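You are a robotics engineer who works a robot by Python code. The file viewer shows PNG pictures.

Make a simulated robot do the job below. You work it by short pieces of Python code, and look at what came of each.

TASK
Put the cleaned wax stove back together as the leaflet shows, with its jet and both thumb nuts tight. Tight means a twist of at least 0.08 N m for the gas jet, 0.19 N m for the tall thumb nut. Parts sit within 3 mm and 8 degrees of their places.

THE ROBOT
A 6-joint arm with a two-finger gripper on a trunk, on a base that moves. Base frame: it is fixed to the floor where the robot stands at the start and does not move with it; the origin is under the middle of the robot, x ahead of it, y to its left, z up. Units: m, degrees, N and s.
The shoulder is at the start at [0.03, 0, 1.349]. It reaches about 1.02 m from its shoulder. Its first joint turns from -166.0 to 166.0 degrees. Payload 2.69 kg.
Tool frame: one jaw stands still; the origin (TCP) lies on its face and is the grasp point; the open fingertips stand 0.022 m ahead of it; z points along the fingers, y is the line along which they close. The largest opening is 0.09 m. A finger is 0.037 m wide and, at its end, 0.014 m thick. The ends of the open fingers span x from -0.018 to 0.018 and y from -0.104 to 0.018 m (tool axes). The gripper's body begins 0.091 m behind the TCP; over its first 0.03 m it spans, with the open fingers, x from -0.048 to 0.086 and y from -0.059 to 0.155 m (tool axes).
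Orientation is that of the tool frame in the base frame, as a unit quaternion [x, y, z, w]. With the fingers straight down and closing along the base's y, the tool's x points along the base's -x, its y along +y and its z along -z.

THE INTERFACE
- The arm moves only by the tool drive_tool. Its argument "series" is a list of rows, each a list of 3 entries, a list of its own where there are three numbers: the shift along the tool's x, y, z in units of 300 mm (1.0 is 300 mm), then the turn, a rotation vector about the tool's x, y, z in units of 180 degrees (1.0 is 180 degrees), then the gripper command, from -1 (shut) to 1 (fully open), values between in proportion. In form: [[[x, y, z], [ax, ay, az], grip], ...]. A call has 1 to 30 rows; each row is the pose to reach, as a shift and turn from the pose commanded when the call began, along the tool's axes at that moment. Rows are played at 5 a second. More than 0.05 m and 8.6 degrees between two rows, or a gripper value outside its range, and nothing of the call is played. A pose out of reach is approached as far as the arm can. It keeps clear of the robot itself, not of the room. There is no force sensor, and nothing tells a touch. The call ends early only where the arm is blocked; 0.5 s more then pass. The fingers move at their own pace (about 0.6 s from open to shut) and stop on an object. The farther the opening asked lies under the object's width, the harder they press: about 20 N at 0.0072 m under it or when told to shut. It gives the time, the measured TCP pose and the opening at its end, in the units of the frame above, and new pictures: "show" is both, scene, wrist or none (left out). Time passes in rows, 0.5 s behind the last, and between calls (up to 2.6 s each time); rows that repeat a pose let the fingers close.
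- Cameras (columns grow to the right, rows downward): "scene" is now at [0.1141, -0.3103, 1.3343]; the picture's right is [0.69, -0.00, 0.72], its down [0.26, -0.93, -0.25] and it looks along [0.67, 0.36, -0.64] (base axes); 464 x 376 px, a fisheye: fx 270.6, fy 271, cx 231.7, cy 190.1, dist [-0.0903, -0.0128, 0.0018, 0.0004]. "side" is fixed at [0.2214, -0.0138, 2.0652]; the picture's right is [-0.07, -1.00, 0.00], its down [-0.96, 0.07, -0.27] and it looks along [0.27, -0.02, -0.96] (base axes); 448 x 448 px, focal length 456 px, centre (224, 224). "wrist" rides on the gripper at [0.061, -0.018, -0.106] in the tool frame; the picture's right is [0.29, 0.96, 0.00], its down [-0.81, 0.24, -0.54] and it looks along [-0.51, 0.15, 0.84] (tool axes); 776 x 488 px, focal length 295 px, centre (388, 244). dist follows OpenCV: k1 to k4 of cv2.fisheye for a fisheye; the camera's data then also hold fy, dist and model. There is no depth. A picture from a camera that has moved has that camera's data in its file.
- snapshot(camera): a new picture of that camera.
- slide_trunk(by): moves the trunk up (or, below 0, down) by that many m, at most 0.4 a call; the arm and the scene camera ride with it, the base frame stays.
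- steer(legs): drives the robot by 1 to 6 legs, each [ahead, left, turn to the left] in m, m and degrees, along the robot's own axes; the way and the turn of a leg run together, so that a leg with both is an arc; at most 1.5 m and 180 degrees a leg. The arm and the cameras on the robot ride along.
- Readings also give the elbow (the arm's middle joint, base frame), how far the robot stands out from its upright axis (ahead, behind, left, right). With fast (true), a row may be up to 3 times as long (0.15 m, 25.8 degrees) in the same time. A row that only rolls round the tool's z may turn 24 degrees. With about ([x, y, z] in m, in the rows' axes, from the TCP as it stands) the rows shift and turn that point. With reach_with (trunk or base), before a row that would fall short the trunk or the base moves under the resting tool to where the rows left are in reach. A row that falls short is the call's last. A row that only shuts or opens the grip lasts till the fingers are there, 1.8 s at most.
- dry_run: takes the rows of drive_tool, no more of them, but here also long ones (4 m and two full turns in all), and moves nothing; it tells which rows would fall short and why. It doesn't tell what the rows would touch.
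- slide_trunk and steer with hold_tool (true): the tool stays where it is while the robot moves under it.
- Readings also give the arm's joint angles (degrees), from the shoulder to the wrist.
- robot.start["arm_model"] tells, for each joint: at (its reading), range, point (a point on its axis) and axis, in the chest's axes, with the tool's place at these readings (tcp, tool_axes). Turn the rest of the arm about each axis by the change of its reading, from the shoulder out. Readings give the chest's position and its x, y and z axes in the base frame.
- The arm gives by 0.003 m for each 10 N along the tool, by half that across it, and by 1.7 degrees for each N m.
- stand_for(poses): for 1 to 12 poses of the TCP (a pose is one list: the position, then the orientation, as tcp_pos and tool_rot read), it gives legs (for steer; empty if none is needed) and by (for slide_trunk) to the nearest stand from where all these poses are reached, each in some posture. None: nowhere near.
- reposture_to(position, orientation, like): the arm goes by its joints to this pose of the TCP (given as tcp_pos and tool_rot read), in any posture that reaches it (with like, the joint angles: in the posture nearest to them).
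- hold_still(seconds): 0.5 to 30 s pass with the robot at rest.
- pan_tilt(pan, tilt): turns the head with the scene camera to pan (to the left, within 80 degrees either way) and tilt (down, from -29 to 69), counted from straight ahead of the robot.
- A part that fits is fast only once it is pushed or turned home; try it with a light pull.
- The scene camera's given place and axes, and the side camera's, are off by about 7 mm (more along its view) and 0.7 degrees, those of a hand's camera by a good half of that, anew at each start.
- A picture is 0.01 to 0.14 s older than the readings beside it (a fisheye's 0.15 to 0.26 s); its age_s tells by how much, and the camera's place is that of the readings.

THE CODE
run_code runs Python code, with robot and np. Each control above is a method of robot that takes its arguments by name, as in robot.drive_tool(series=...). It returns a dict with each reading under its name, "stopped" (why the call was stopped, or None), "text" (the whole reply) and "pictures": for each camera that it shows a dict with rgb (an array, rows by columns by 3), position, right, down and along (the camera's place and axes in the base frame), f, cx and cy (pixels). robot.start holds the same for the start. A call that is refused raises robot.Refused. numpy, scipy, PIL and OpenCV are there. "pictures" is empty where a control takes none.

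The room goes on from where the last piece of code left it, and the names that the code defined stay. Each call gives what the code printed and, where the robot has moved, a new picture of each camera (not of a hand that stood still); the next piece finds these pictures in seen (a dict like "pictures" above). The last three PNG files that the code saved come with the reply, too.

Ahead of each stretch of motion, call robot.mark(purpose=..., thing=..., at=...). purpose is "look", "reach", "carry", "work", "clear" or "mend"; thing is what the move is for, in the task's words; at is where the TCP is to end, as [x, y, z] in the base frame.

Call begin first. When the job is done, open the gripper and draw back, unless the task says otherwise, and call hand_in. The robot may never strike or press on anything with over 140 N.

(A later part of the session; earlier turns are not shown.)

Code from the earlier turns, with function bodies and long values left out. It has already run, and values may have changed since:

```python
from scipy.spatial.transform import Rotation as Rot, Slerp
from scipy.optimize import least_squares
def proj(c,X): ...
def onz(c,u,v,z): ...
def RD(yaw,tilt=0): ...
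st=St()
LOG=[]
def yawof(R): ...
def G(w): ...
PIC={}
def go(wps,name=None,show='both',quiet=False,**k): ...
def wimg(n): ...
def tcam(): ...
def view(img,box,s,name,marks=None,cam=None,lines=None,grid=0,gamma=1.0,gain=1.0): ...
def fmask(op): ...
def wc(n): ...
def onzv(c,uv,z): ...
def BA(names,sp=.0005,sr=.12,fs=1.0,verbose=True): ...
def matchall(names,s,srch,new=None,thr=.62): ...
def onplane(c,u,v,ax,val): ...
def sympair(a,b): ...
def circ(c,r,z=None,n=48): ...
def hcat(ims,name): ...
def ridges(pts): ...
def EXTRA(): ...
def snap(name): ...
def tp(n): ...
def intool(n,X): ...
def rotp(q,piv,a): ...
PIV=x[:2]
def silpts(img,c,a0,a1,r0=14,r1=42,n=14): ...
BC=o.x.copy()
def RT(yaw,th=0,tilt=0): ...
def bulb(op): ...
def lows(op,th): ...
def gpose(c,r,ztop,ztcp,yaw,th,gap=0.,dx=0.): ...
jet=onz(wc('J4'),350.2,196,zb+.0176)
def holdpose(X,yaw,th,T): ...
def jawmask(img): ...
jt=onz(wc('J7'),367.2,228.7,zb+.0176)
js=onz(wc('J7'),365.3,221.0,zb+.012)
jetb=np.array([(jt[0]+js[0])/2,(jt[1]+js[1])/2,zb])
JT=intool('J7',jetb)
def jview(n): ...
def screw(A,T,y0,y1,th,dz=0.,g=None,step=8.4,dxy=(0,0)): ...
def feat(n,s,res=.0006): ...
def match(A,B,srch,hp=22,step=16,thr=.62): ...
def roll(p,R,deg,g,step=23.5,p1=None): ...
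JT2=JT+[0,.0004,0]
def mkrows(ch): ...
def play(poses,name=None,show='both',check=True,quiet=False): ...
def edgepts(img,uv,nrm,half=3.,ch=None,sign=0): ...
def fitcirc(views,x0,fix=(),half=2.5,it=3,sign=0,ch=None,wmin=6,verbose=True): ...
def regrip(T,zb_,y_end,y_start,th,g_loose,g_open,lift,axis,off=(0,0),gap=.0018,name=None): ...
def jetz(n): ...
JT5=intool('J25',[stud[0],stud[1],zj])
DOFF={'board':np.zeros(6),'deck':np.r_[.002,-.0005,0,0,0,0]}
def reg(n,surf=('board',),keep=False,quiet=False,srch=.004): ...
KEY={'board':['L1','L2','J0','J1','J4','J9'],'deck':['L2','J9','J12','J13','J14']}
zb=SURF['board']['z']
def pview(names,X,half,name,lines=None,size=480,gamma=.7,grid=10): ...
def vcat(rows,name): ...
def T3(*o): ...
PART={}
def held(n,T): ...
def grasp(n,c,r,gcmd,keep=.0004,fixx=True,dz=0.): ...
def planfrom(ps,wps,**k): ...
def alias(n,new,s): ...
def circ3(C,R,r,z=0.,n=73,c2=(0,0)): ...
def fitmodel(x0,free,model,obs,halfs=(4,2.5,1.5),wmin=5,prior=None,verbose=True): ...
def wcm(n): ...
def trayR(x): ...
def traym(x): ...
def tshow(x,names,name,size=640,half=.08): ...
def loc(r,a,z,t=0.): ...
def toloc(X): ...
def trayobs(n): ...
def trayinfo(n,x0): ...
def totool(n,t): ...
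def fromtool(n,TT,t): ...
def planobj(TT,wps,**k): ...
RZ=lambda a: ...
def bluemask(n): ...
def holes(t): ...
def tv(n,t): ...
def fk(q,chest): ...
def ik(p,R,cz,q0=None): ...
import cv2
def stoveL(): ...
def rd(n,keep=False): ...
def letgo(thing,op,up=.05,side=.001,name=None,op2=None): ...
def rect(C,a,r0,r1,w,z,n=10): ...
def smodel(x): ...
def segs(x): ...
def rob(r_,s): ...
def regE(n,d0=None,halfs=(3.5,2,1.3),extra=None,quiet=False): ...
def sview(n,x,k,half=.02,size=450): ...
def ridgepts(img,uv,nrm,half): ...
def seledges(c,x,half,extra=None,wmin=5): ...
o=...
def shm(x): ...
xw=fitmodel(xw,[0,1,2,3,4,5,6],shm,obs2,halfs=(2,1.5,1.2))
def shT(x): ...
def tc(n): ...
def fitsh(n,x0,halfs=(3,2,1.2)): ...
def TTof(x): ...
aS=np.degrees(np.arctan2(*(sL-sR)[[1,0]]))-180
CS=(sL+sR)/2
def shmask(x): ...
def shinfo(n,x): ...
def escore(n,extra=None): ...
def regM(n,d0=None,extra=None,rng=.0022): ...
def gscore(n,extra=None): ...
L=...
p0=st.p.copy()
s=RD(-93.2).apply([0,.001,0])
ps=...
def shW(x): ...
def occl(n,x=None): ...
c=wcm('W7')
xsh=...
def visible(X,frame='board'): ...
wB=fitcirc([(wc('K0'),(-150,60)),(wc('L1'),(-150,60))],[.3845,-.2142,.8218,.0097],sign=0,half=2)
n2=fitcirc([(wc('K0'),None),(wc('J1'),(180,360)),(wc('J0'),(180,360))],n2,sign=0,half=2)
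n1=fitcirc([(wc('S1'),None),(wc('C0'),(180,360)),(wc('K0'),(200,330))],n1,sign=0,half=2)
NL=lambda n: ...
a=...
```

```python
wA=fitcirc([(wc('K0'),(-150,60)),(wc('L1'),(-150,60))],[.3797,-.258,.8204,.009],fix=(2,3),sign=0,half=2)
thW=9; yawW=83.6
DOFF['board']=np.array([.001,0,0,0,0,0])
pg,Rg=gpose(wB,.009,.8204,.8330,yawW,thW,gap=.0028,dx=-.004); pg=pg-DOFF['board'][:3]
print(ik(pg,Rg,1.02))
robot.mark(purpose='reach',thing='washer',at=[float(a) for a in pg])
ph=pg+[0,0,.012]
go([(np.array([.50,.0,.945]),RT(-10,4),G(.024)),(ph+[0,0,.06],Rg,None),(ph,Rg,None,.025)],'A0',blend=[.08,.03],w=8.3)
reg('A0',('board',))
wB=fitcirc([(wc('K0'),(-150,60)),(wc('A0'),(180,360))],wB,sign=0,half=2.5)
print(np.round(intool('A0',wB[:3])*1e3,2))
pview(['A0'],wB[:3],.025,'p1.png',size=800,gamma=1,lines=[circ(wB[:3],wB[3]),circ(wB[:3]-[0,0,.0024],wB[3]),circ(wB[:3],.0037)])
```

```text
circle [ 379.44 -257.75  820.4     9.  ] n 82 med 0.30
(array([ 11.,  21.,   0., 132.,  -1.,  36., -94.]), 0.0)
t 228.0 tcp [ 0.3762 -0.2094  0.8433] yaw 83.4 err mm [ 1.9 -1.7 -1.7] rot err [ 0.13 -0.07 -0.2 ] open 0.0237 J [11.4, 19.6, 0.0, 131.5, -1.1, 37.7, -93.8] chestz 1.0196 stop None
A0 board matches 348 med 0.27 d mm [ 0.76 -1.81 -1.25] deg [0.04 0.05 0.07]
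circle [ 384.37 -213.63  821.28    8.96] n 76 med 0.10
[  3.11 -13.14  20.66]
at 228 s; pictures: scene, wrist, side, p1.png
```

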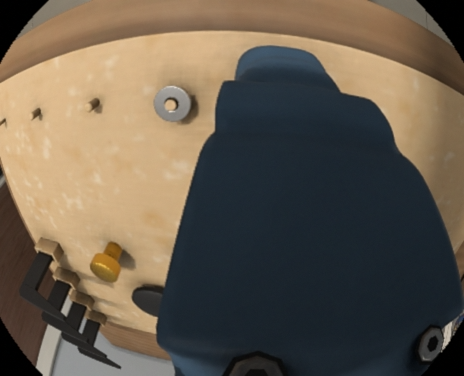

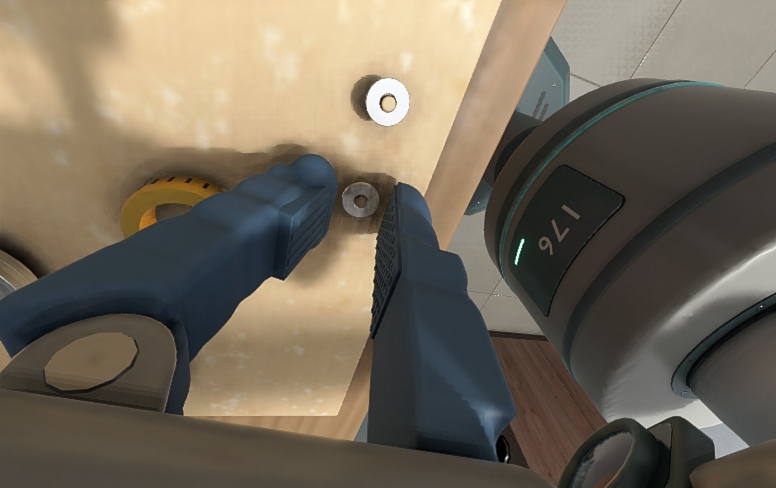

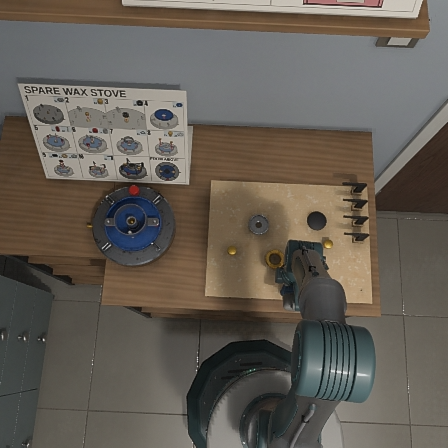

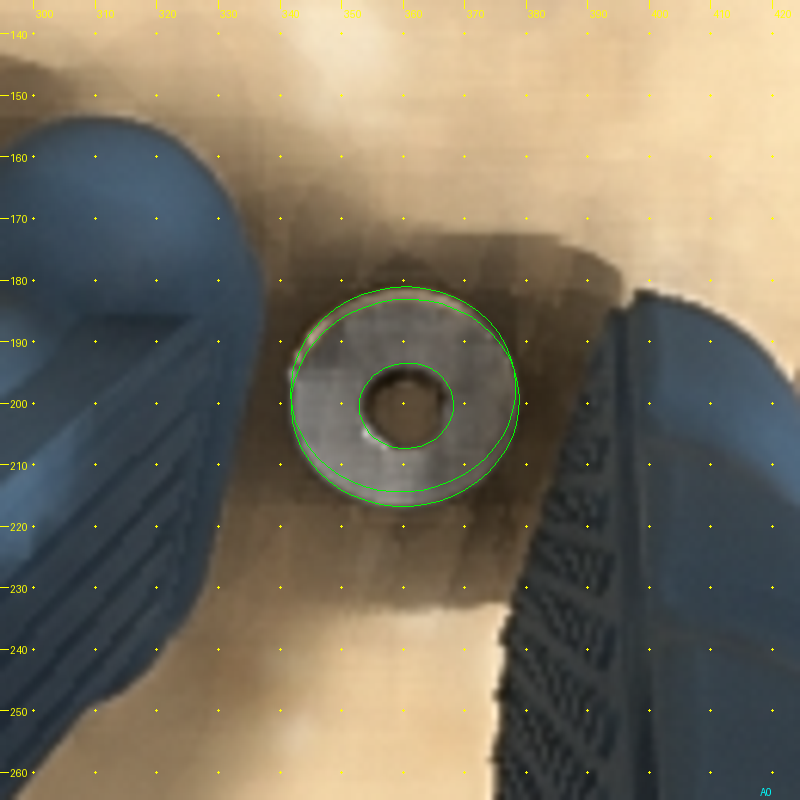

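```python
KEY['board'].append('A0'); DOFF['board']=PIC['A0']['d'].copy()
wA=fitcirc([(wc('K0'),(-150,60)),(wc('A0'),(90,400))],[*wA[:2],.8213,.009],sign=0,half=2.5)
def wpick(w,dx,n):
    pg,Rg=gpose(w,.0094,.8213,.8333,yawW,thW,gap=.0012,dx=dx); pg=pg-DOFF['board'][:3]
    p0=st.p.copy()
    play([(np.r_[pg[:2]*.7+p0[:2]*.3,p0[2]-.003],Rg,G(.0235)),(pg+[0,0,.003],Rg,G(.0235)),(pg,Rg,G(.0235))],n,show='wrist'); reg(n,('board',))
    z=tp(n)[0][2]; print('tcp z',z)
    rows,T=grasp(n,w,.0094,.0125,keep=.0002,fixx=False,dz=float(np.clip(.8333-z,-.001,.001))*.8)
    return rows,T
rows,Ta=wpick(wB,-.004,'A1')
r=play(rows,'A2',show='wrist'); reg('A2',('board',))
X=held('A2',Ta); x=fitcirc([(wc('A2'),(200,340))],[*wB[:3],.009],fix=(2,3),sign=0,half=2.5); print(np.round((x[:3]-wB[:3])*1e3,2),np.round((x[:3]-X)*1e3,2))
pview(['A1','A2'],wB[:3],.025,'p1.png',size=800,gamma=.8,lines=[circ(x[:3],x[3]),circ(x[:3]-[0,0,.0024],x[3]),circ(x[:3],.0037)])
```

```text
circle [ 379.38 -258.38  821.48    8.86] n 105 med 0.19
t 229.0 tcp [ 0.3786 -0.2083  0.8345] yaw 83.4 err mm [ 3.2 -1.4 -0. ] rot err [ 0.13 -0.07 -0.2 ] open 0.0237 J [11.1, 21.0, 0.0, 131.6, -1.0, 36.2, -93.6] chestz 1.0196 stop None
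A1 board matches 456 med 0.19 d mm [ 0.92 -1.17 -0.85] deg [0.09 0.05 0.08]
tcp z 0.8336931798242491
gap 1.2 T [ 4.7 -9.2 10.7]
t 230.3 tcp [ 0.3793 -0.2099  0.8368] yaw 83.3 err mm [ 2.9 -2.9  2.6] rot err [ 0.2  -0.16 -0.28] open 0.0108 J [11.1, 20.8, 0.0, 131.4, -1.1, 36.5, -93.6] chestz 1.0197 stop None
A2 board matches 386 med 0.27 d mm [ 1.32 -1.4   2.19] deg [-0.02 -0.13  0.04]
circle [ 384.15 -212.86  821.28    9.  ] n 24 med 0.28
[-0.22  0.77  0.  ] [-0.45  1.02 -3.11]
at 230 s; pictures: scene, wrist, side, p1.png
```

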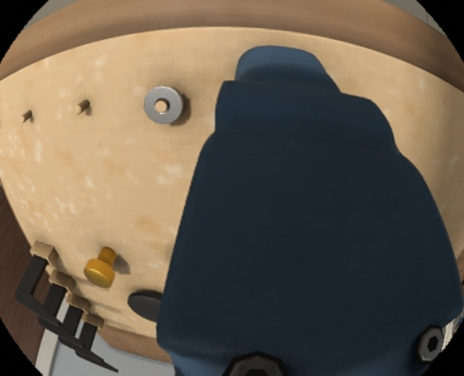

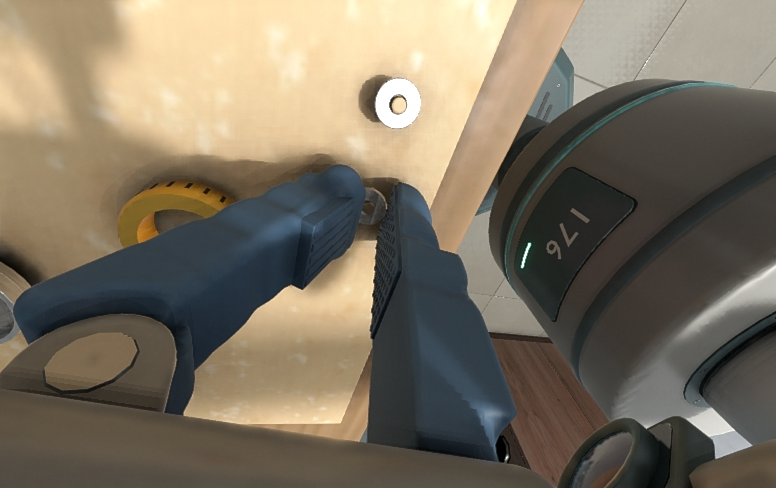

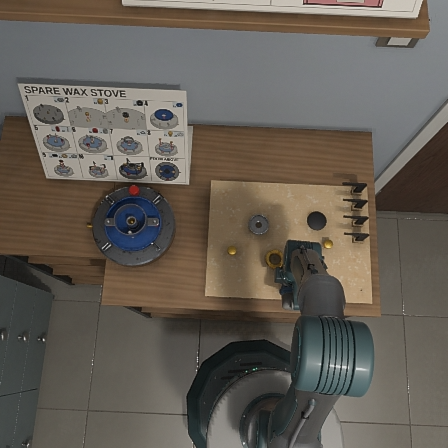

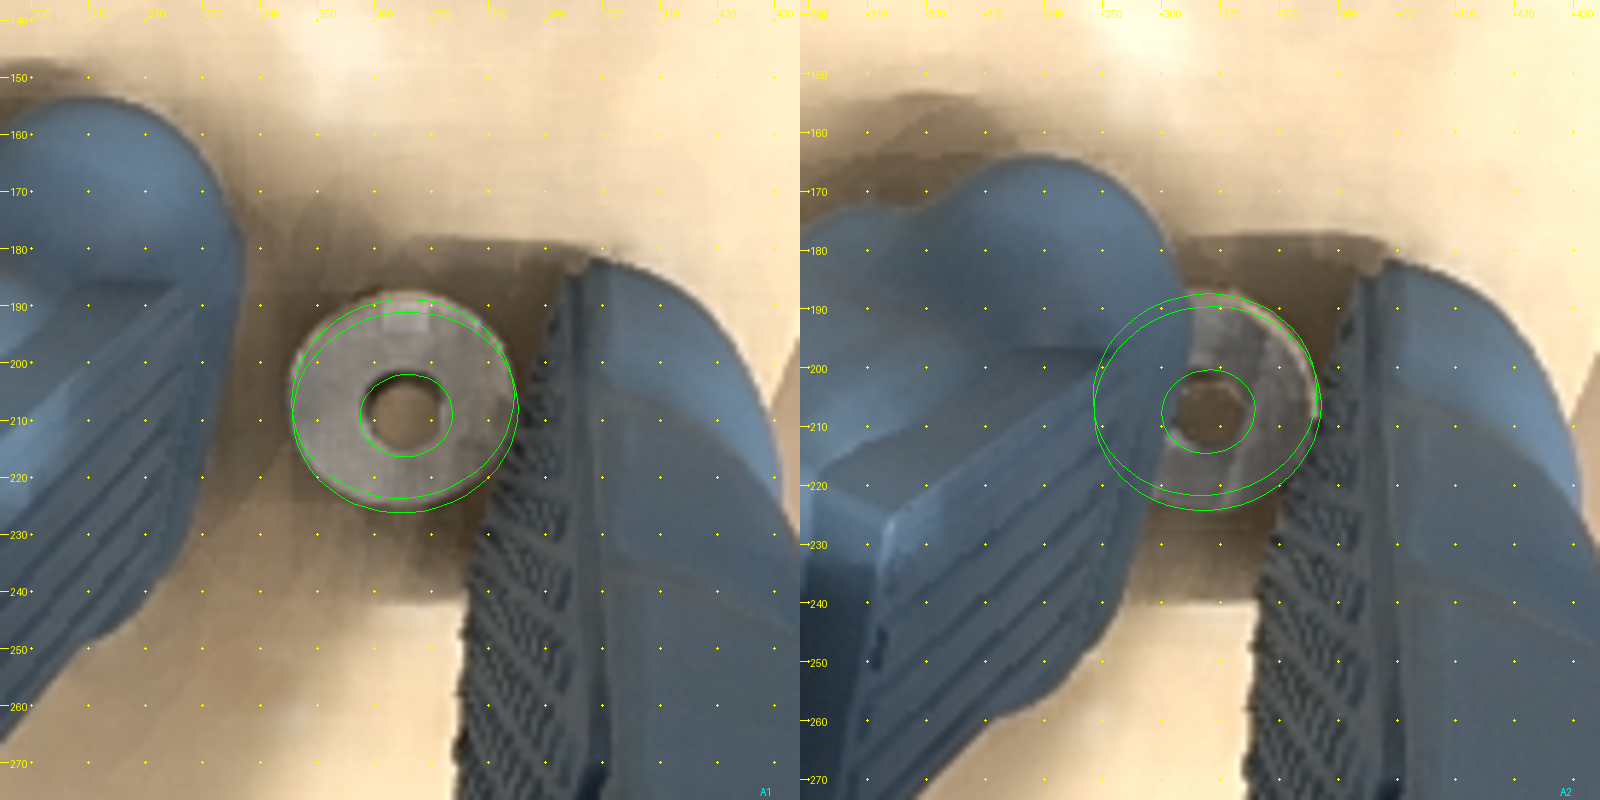

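```python
print([(n,round(PIC[n]['r']['opening'],4)) for n in PIC if 'wrist' in PIC[n]['r']['pictures'] and n!='tmp'][:60])
ims=[view(wimg(n),b,7,None,grid=10,gamma=.55) for n,b in (('S2',(250,140,345,290)),('K0',(235,135,330,285)),('I1',(285,155,380,305)))]
hcat(ims,'p1.png')
```

```text
[('L1', 0.0337), ('L2', 0.0337), ('L3', 0.0337), ('J0', 0.0337), ('J1', 0.0263), ('J1b', 0.0263), ('J2', 0.0138), ('J3', 0.0), ('J4', 0.0246), ('J5', 0.0194), ('J6', 0.0194), ('J7', 0.0158), ('J8', 0.0158), ('J9', 0.0158), ('J10', 0.0158), ('J11', 0.0158), ('J12', 0.0158), ('J13', 0.015), ('J14', 0.015), ('J15', 0.0231), ('J16', 0.0159), ('J17', 0.0153), ('J18', 0.0155), ('J19', 0.0235), ('J20', 0.0155), ('J21', 0.0155), ('J22', 0.0155), ('J23', 0.0149), ('J24', 0.0237), ('J25', 0.0157), ('J26', 0.0151), ('J27', 0.0161), ('J28', 0.02), ('C0', 0.0376), ('C1', 0.0288), ('C2', 0.0288), ('J12b', 0.0158), ('J24b', 0.0237), ('J28b', 0.02), ('T0', 0.0099), ('T1', 0.0099), ('T2', 0.0024), ('T3', 0.0024), ('T4', 0.0024), ('T5', 0.0024), ('T6', 0.0024), ('T7', 0.0024), ('T8', 0.0079), ('C0b', 0.0376), ('S0', 0.0239), ('S1', 0.0239), ('S2', 0.0249), ('S3', 0.0148), ('S4', 0.0148), ('S5', 0.0148), ('S6', 0.0248), ('S7', 0.0248), ('S8', 0.0148), ('S9', 0.0148), ('S10', 0.0148)]
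at 230 s; pictures: p1.png
```

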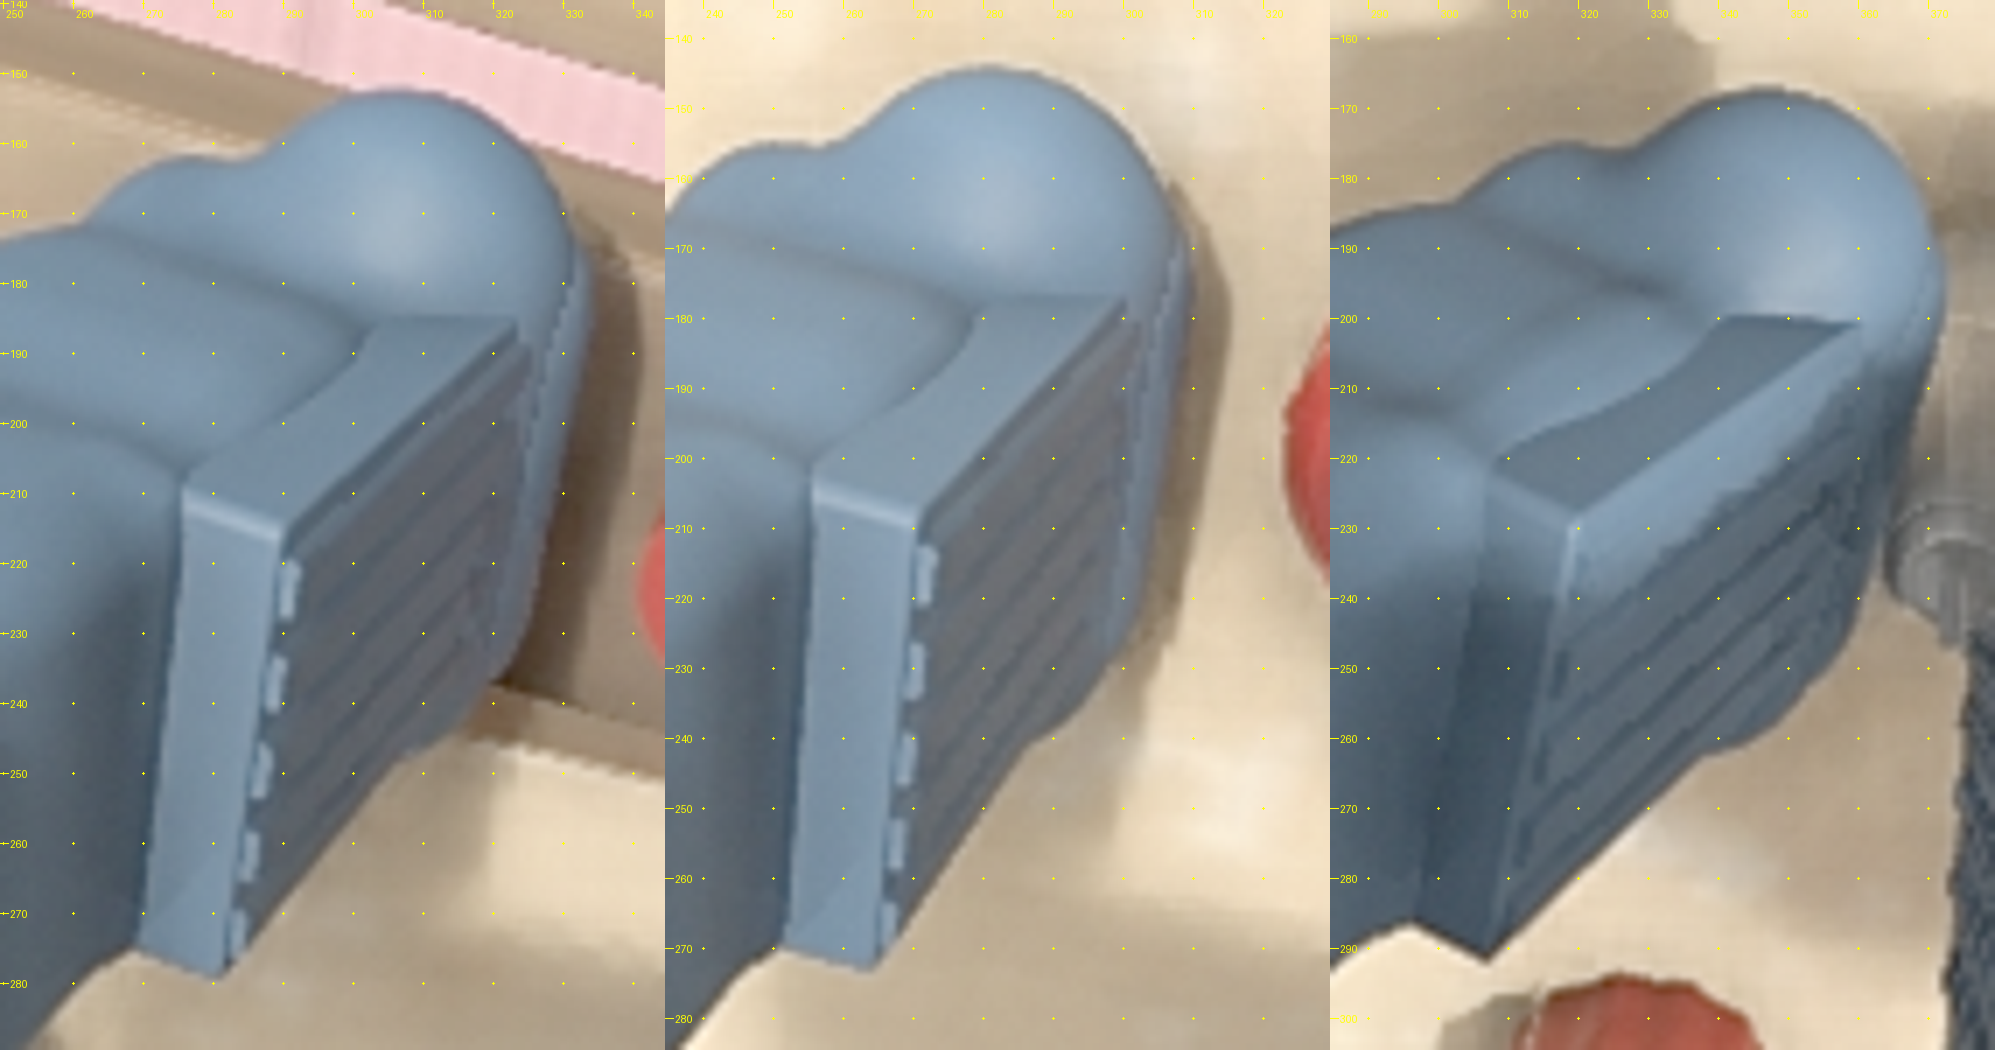

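```python
c=tcam()
def ray(u,v):
    d=np.array(c['along'])+np.array(c['right'])*(u-c['cx'])/c['f']+np.array(c['down'])*(v-c['cy'])/c['f']; return d/np.linalg.norm(d)
print({k:c[k] for k in c if k!='rgb'})
def sym(a,b):
    o=least_squares(lambda q:np.r_[proj(c,[q[0],q[1],q[2]])[0]-a,proj(c,[-q[0],q[1],q[2]])[0]-b],[.015,-.03,-.01],x_scale=.001); return o.x,np.round(o.fun,2)
for n,a,b,lo in (('S2',(289.3,214.3),(281.3,279),(323.2,184.6)),('K0',(270.6,209.5),(264.3,273),(300.3,176.7)),('I1',(319.3,228),(307.2,292),(360.3,200.7))):
    q,e=sym(a,b); lowc=onplane(c,*lo,0,q[0]); print(n,PIC[n]['r']['opening'],np.round(q*1e3,1),e,'low corner',np.round(lowc*1e3,1),'bulb',np.round(bulb(PIC[n]['r']['opening'])*1e3,1))
def capsil(q,uv):
    L,y,z,r=q; o=np.array(c['position']); out=[]
    for u,v in uv:
        d=ray(u,v); xs_=np.linspace(-L,L,101); P=np.c_[xs_,0*xs_+y,0*xs_+z]-o
        out.append(np.linalg.norm(P-(P@d)[:,None]*d,axis=1).min()-r)
    return np.array(out)*1e3
uvS=[(290,159),(297,154.3),(306,152.4),(315,154),(323,159),(329,166.5),(331.5,174),(322,234),(319,238),(315,242.5),(311,245.5),(307,247.7)]
o=least_squares(lambda q:capsil(q,uvS),[.013,-.035,.009,.0092],x_scale=.001); print(np.round(o.x*1e3,2),np.round(o.fun,2))
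uvK=[(262,153),(270,146.5),(281,143.8),(291,146),(299,152),(305,162),(296,230),(293,234.5),(289,238.5)]
o=least_squares(lambda q:capsil(q,uvK),[.013,-.045,.009,.0092],x_scale=.001); print(np.round(o.x*1e3,2),np.round(o.fun,2))
```

```text
{'position': array([ 0.0625, -0.0171, -0.1113]), 'right': array([0.2893, 0.9572, 0.0029]), 'down': array([-0.8113,  0.2467, -0.5301]), 'along': array([-0.5081,  0.151 ,  0.8479]), 'f': 294.6, 'cx': 387.5, 'cy': 243.5}
Traceback (most recent call last):
  File "code131", line 9, in <module>
    q,e=sym(a,b); lowc=onplane(c,*lo,0,q[0]); print(n,PIC[n]['r']['opening'],np.round(q*1e3,1),e,'low corner',np.round(lowc*1e3,1),'bulb',np.round(bulb(PIC[n]['r']['opening'])*1e3,1))
                       ~~~~~~~^^^^^^^^^^^^^^
  File "code17", line 2, in onplane
    o,d=ray(c,u,v); return o+d*(val-o[ax])/d[ax]
        ~~~^^^^^^^
TypeError: ray() takes 2 positional arguments but 3 were given
at 230 s; pictures: none, as the robot has not moved
```

```python
import linecache,re
src=None
for i in range(1,131):
    t=''.join(linecache.getlines('code%d'%i))
    m=re.search(r'^def ray\(c.*?(?=^\S)',t+'\nX',re.S|re.M)
    if m: src=m.group(0)
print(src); exec(src)
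c=tcam()
for n,a,b,lo in (('S2',(289.3,214.3),(281.3,279),(323.2,184.6)),('K0',(270.6,209.5),(264.3,273),(300.3,176.7)),('I1',(319.3,228),(307.2,292),(360.3,200.7))):
    q,e=sym(a,b); lowc=onplane(c,*lo,0,q[0]); print(n,PIC[n]['r']['opening'],np.round(q*1e3,1),e,'low corner',np.round(lowc*1e3,1),'bulb',np.round(bulb(PIC[n]['r']['opening'])*1e3,1))
def capsil(q,uv):
    L_,y,z,r=q; out=[]
    for u,v in uv:
        o_,d=ray(c,u,v); d=d/np.linalg.norm(d); xs_=np.linspace(-L_,L_,101); P=np.c_[xs_,0*xs_+y,0*xs_+z]-o_
        out.append(np.linalg.norm(P-(P@d)[:,None]*d,axis=1).min()-r)
    return np.array(out)*1e3
uvS=[(290,159),(297,154.3),(306,152.4),(315,154),(323,159),(329,166.5),(331.5,174),(322,234),(319,238),(315,242.5),(311,245.5),(307,247.7)]
o=least_squares(lambda q:capsil(q,uvS),[.013,-.035,.009,.0092],x_scale=.001); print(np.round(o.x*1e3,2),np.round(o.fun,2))
uvK=[(262,153),(270,146.5),(281,143.8),(291,146),(299,152),(305,162),(296,230),(293,234.5),(289,238.5)]
o=least_squares(lambda q:capsil(q,uvK),[.013,-.045,.009,.0092],x_scale=.001); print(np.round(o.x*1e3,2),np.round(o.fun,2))
```

```text
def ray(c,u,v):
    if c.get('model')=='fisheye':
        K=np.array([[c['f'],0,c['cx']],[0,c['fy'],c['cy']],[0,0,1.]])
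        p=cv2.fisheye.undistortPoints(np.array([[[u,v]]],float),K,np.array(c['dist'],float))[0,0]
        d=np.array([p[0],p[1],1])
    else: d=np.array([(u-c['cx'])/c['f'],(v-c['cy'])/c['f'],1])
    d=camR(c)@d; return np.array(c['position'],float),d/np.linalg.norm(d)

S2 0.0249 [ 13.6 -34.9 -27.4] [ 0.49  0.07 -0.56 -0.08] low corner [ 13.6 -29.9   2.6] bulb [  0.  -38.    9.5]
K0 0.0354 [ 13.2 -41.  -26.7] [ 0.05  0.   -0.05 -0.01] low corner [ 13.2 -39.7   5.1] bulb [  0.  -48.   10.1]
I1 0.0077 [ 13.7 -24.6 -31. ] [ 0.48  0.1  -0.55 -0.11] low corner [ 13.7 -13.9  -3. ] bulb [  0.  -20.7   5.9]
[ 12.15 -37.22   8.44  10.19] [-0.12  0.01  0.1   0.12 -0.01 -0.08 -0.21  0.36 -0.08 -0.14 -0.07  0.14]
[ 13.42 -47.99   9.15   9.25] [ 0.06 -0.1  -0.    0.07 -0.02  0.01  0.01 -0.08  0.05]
at 230 s; pictures: none, as the robot has not moved
```

```python
for n in ['J1','J1b','J2','J3','J5','J6','J7','J8','C0','T1','T2','A1','A2']:
    p,R=tp(n); print(n,np.round(p*1e3,1),'th',round(np.degrees(np.arcsin(R.apply([0,1,0])[2])),1),'op',PIC[n]['r']['opening'],'g',round((PIC[n]['g']+1)*45,1),'dz',np.round(PIC[n].get('d',np.zeros(6))[2]*1e3,1))
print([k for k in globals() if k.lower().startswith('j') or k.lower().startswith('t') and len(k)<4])
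ims=[view(wimg(n),(300,150,420,270),4,None,grid=10,gamma=.7) for n in ('J1','J2','J6','J7')]
hcat(ims,'p1.png')
print(LOG[-1]['r']['text'])
```

```text
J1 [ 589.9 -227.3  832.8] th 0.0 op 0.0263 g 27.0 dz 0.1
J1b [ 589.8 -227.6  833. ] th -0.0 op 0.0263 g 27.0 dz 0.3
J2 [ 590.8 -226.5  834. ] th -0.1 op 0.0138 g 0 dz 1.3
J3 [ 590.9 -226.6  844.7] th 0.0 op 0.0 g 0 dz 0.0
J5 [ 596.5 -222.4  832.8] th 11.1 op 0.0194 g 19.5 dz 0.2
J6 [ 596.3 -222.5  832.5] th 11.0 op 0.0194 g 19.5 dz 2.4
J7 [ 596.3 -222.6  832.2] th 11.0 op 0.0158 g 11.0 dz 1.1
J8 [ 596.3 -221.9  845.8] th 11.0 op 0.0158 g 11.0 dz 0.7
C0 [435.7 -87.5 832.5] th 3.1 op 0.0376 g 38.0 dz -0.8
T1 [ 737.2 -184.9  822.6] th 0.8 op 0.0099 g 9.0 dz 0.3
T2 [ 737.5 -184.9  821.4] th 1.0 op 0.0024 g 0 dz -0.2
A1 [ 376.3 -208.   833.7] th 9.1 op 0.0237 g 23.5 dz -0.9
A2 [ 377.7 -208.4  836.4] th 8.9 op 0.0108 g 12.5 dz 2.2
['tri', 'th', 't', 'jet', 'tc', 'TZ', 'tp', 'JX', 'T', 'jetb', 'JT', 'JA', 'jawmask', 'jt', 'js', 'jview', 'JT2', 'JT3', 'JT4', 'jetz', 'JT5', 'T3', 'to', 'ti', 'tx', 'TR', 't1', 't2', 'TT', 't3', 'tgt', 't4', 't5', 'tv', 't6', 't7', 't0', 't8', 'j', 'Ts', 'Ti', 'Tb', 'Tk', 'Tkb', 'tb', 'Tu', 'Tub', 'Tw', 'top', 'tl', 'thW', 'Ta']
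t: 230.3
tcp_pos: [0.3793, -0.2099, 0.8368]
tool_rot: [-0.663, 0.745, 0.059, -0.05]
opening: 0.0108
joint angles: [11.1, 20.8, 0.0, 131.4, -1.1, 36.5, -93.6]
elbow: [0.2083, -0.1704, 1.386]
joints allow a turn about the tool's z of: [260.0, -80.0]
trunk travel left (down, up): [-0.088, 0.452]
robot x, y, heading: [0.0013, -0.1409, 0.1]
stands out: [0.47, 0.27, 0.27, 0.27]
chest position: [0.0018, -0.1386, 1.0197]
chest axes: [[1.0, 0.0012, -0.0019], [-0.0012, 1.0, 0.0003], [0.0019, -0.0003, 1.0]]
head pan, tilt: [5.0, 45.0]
at 230 s; pictures: p1.png
```

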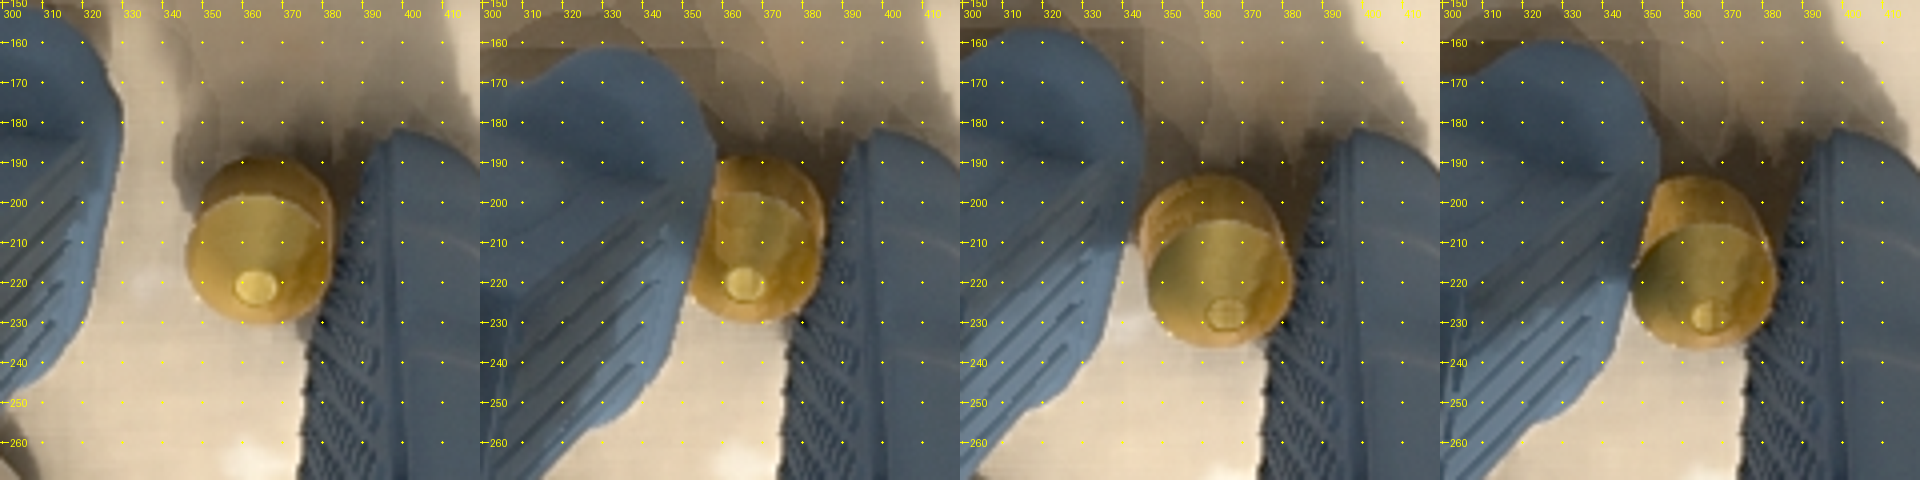

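```python
print(jet,jetb,jt,js, JT,JT2,JT5)
for n in ['J1','J2','J6','J7']:
    x=fitcirc([(wc(n),None)],[*onz(wc(n),*{'J1':(364,213.5),'J2':(367,213),'J6':(365,220),'J7':(365.5,220)}[n],.8235)[:2],.8235,.008],fix=(3,),half=2.0)
    p,R=tp(n); h=RD(yawof(R)).apply([0,-.008,0]); print(n,'edge in tool',np.round(intool(n,x[:3]+h)*1e3,1),'bulb',np.round(bulb(PIC[n]['r']['opening'])*1e3,1))
for n in ['A1','A2']:
    p,R=tp(n); h=RD(yawof(R)).apply([0,-.009,0]); print(n,'edge in tool',np.round(intool(n,wB[:3]+h)*1e3,1),'bulb',np.round(bulb(PIC[n]['r']['opening'])*1e3,1))
print('collar',PART['collar'],np.round(intool('C0',PART['collar'][:3]+RD(15).apply([0,-.015,0]))*1e3,1),np.round(bulb(.0288)*1e3,1))
```

```text
[ 0.5989 -0.216   0.828 ] [ 0.5991 -0.2162  0.8101] [ 0.5988 -0.2162  0.8277] [ 0.5995 -0.2162  0.8221] [-0.0008 -0.0111  0.0203] [-0.0008 -0.0107  0.0203] [-0.0011 -0.0109  0.02  ]
circle [ 599.03 -220.57  828.96    8.  ] n 72 med 0.18
J1 edge in tool [  4.6 -18.4   3.9] bulb [  0.  -39.4   9.7]
circle [ 598.69 -220.56  827.58    8.  ] n 64 med 0.27
J2 edge in tool [  3.8 -17.1   6.5] bulb [  0.  -26.7   7.6]
circle [ 603.32 -216.11  828.92    8.  ] n 72 med 0.12
J6 edge in tool [  2.8 -17.4   0.2] bulb [  0.  -32.3   8.7]
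circle [ 602.68 -216.52  828.35    8.  ] n 71 med 0.18
J7 edge in tool [  2.4 -16.9   0.7] bulb [  0.  -28.7   8. ]
A1 edge in tool [  4.7 -19.3   9.5] bulb [  0.  -36.7   9.4]
A2 edge in tool [  4.5 -18.4  12.5] bulb [  0.  -23.7   6.8]
collar [ 0.4393 -0.1035  0.8239  0.015 ] [  0.8 -31.7   6.9] [  0.  -41.7   9.9]
at 230 s; pictures: none, as the robot has not moved
```

```python
thW=11.5; DOFF['board']=PIC['A1']['d'].copy()
pg,Rg=gpose(wB,.0094,.8213,.8325,yawW,thW,gap=.0006,dx=-.004); pg=pg-DOFF['board'][:3]
robot.mark(purpose='mend',thing='washer',at=[float(a) for a in pg])
p0=st.p.copy(); Rm=RT(yawW,10.3)
play([(p0+[0,0,.004],st.R,G(.0215)),(p0*.5+pg*.5+[0,0,.004],Rm,G(.0215)),(pg+[0,0,.0035],Rg,G(.0215)),(pg+[0,0,.002],Rg,G(.0215))],'A3',show='wrist'); reg('A3',('board',))
x=fitcirc([(wc('A3'),(90,400))],[*wB[:3],.0089],fix=(2,3),sign=0,half=2.5); print(np.round((x[:3]-wB[:3])*1e3,2), np.round(tp('A3')[0]*1e3,1), np.round(intool('A3',x[:3])*1e3,1))
pview(['A3'],wB[:3],.025,'p1.png',size=800,gamma=.8,lines=[circ(x[:3],x[3]),circ(x[:3]-[0,0,.0024],x[3]),circ(x[:3],.0037)])
```

```text
t 231.4 tcp [ 0.3791 -0.2097  0.8361] yaw 83.4 err mm [ 2.9 -2.1  0.7] rot err [-0.01  0.04 -0.2 ] open 0.0207 J [11.1, 22.1, 0.0, 129.7, -1.4, 39.6, -93.3] chestz 1.0196 stop None
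A3 board matches 444 med 0.21 d mm [ 1.11 -1.54 -0.15] deg [-0.02  0.13  0.06]
circle [ 384.48 -213.44  821.28    8.9 ] n 62 med 0.20
[0.11 0.19 0.  ] [ 377.3 -209.2  835.2] [  3.5 -10.2  12.1]
at 231 s; pictures: scene, wrist, side, p1.png
```

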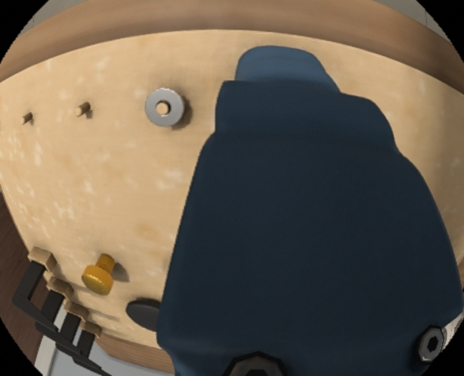

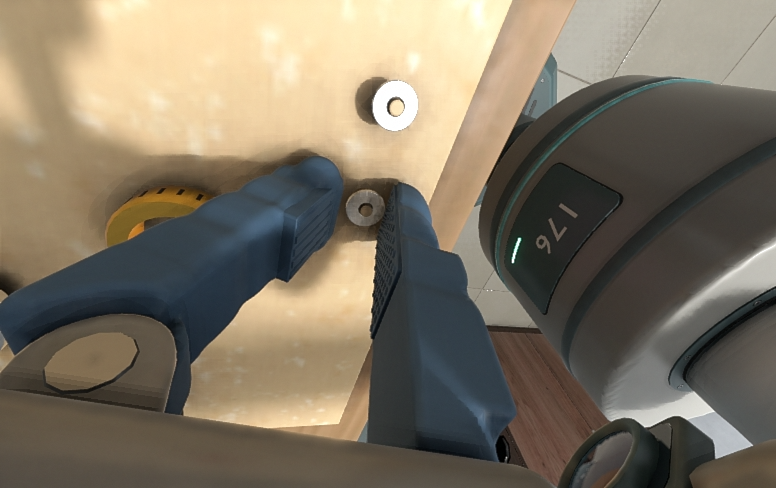

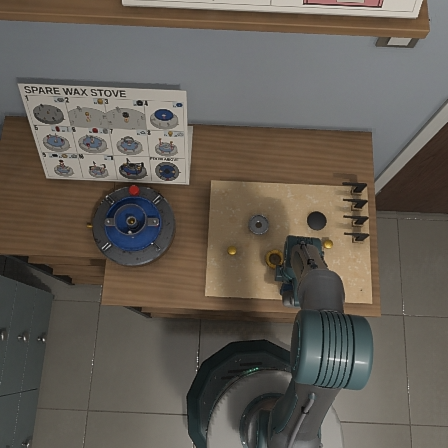

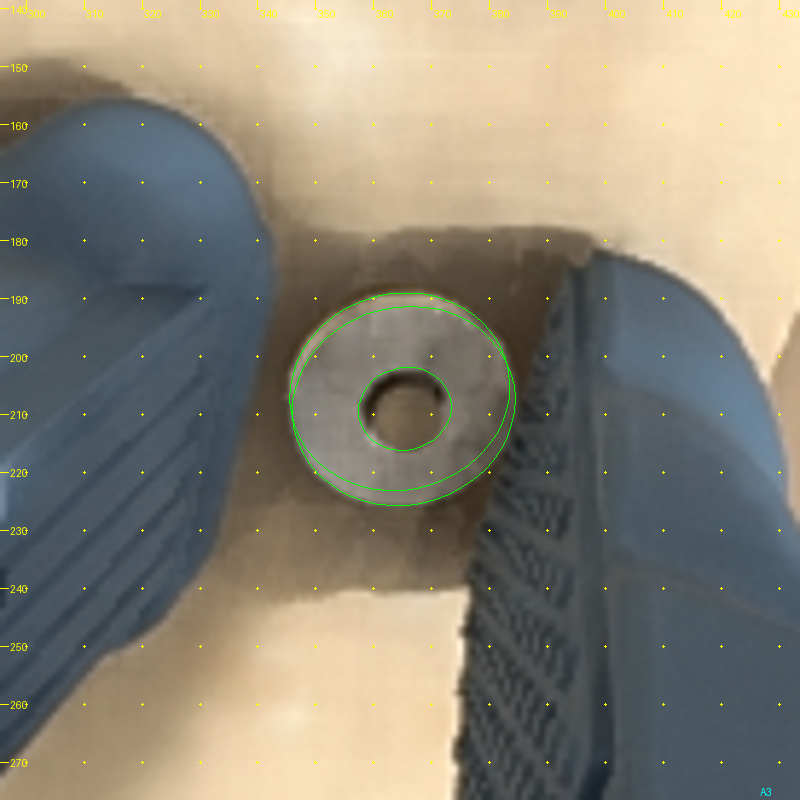

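```python
p0=st.p.copy(); s=RD(yawW).apply([0,-.0002,0]); pd=p0+s+[0,0,-.0048]
r=play([(p0+s+[0,0,-.0025],st.R,G(.0215)),(pd,st.R,G(.0215)),(pd,st.R,G(.0215)),(pd,st.R,G(.0183)),(pd,st.R,G(.013)),(pd,st.R,G(.013))],'A4',show='wrist'); reg('A4',('board',))
x=fitcirc([(wc('A4'),(20,120,200,340))],[*wB[:3],.0089],fix=(2,3),sign=0,half=2.5); print(np.round((x[:3]-wB[:3])*1e3,2), np.round(tp('A4')[0]*1e3,1), np.round(intool('A4',x[:3])*1e3,1))
pview(['A4'],wB[:3],.025,'p1.png',size=800,gamma=.7,lines=[circ(x[:3],x[3]),circ(x[:3]-[0,0,.0024],x[3]),circ(x[:3],.0037)])
```

```text
t 232.9 tcp [ 0.3797 -0.2087  0.8335] yaw 83.4 err mm [ 3.3 -1.1  2.9] rot err [-0.02 -0.12 -0.2 ] open 0.0103 J [11.0, 22.5, 0.0, 129.5, -1.4, 39.2, -93.1] chestz 1.0197 stop None
A4 board matches 425 med 0.23 d mm [ 2.53 -1.06  2.69] deg [-0.08 -0.11  0.03]
circle [ 384.7  -213.47  821.28    8.9 ] n 21 med 0.60
[0.33 0.15 0.  ] [ 379.  -208.7  833.2] [ 4.1 -8.5 10.5]
at 233 s; pictures: scene, wrist, side, p1.png
```

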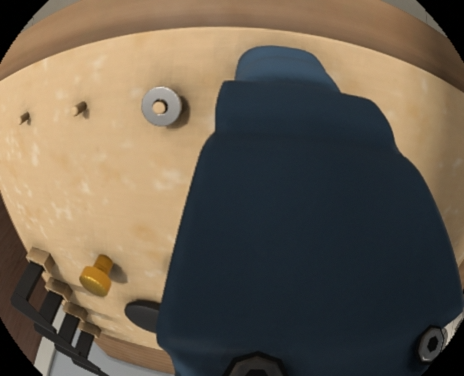

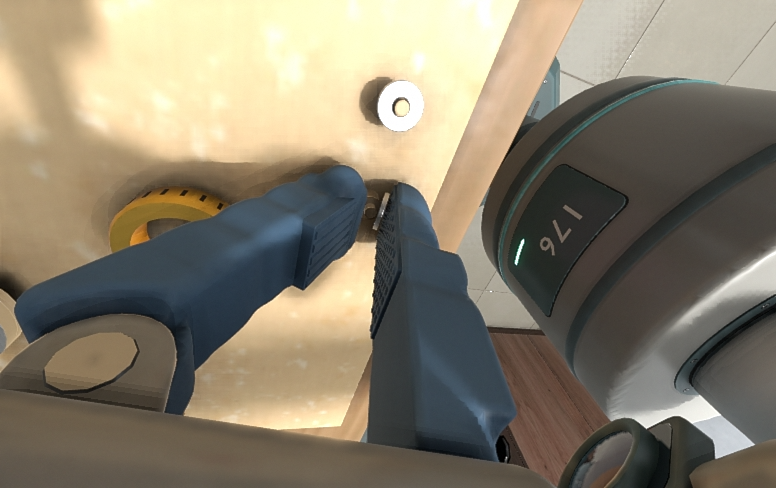

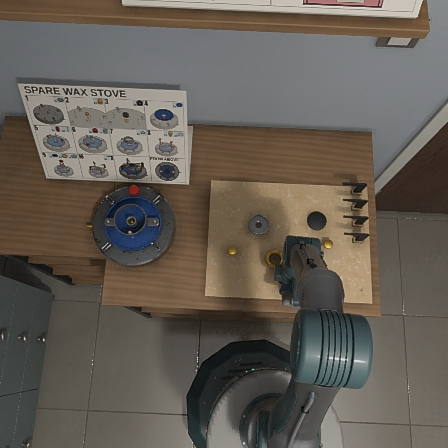

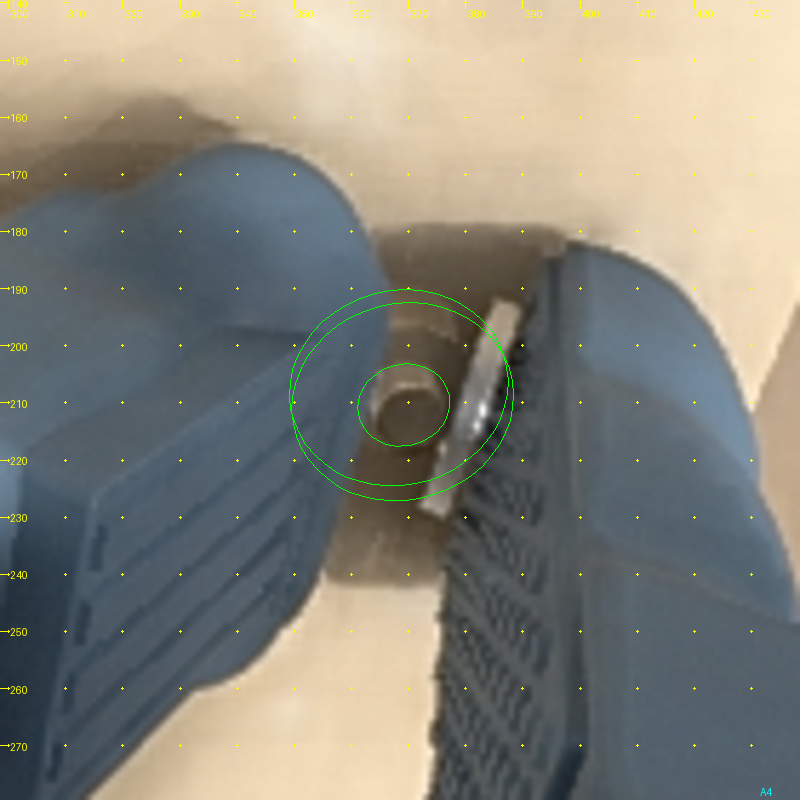

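```python
snap('A5'); PIC['A5']['d']=PIC['A4']['d'].copy()
print(PIC['A5']['r']['opening'])
im=(wimg('A4').astype(float)+wimg('A5'))/2
ped=[circ([*wB[:2],z],r_) for z,r_ in ((zb,.0065),(.8189,.0065),(.8189,.0028),(.8228,.0028))]
hcat([view(im.astype(np.uint8),(345,175,405,245),14,None,grid=5,gamma=.6,gain=1.5),view(im.astype(np.uint8),(345,175,405,245),14,None,cam=wc('A5'),lines=ped,gamma=.6,gain=1.5)],'p1.png')
a=pview(['K0','A0','A3'],wA[:3]-[0,0,.004],.016,'p2.png',size=600,gamma=.8,lines=[circ([*wA[:2],z],r_) for z,r_ in ((zb,.0065),(.8228,.0028),(.8213,.009))])
```

```text
0.0103
at 236 s; pictures: p1.png, p2.png
```

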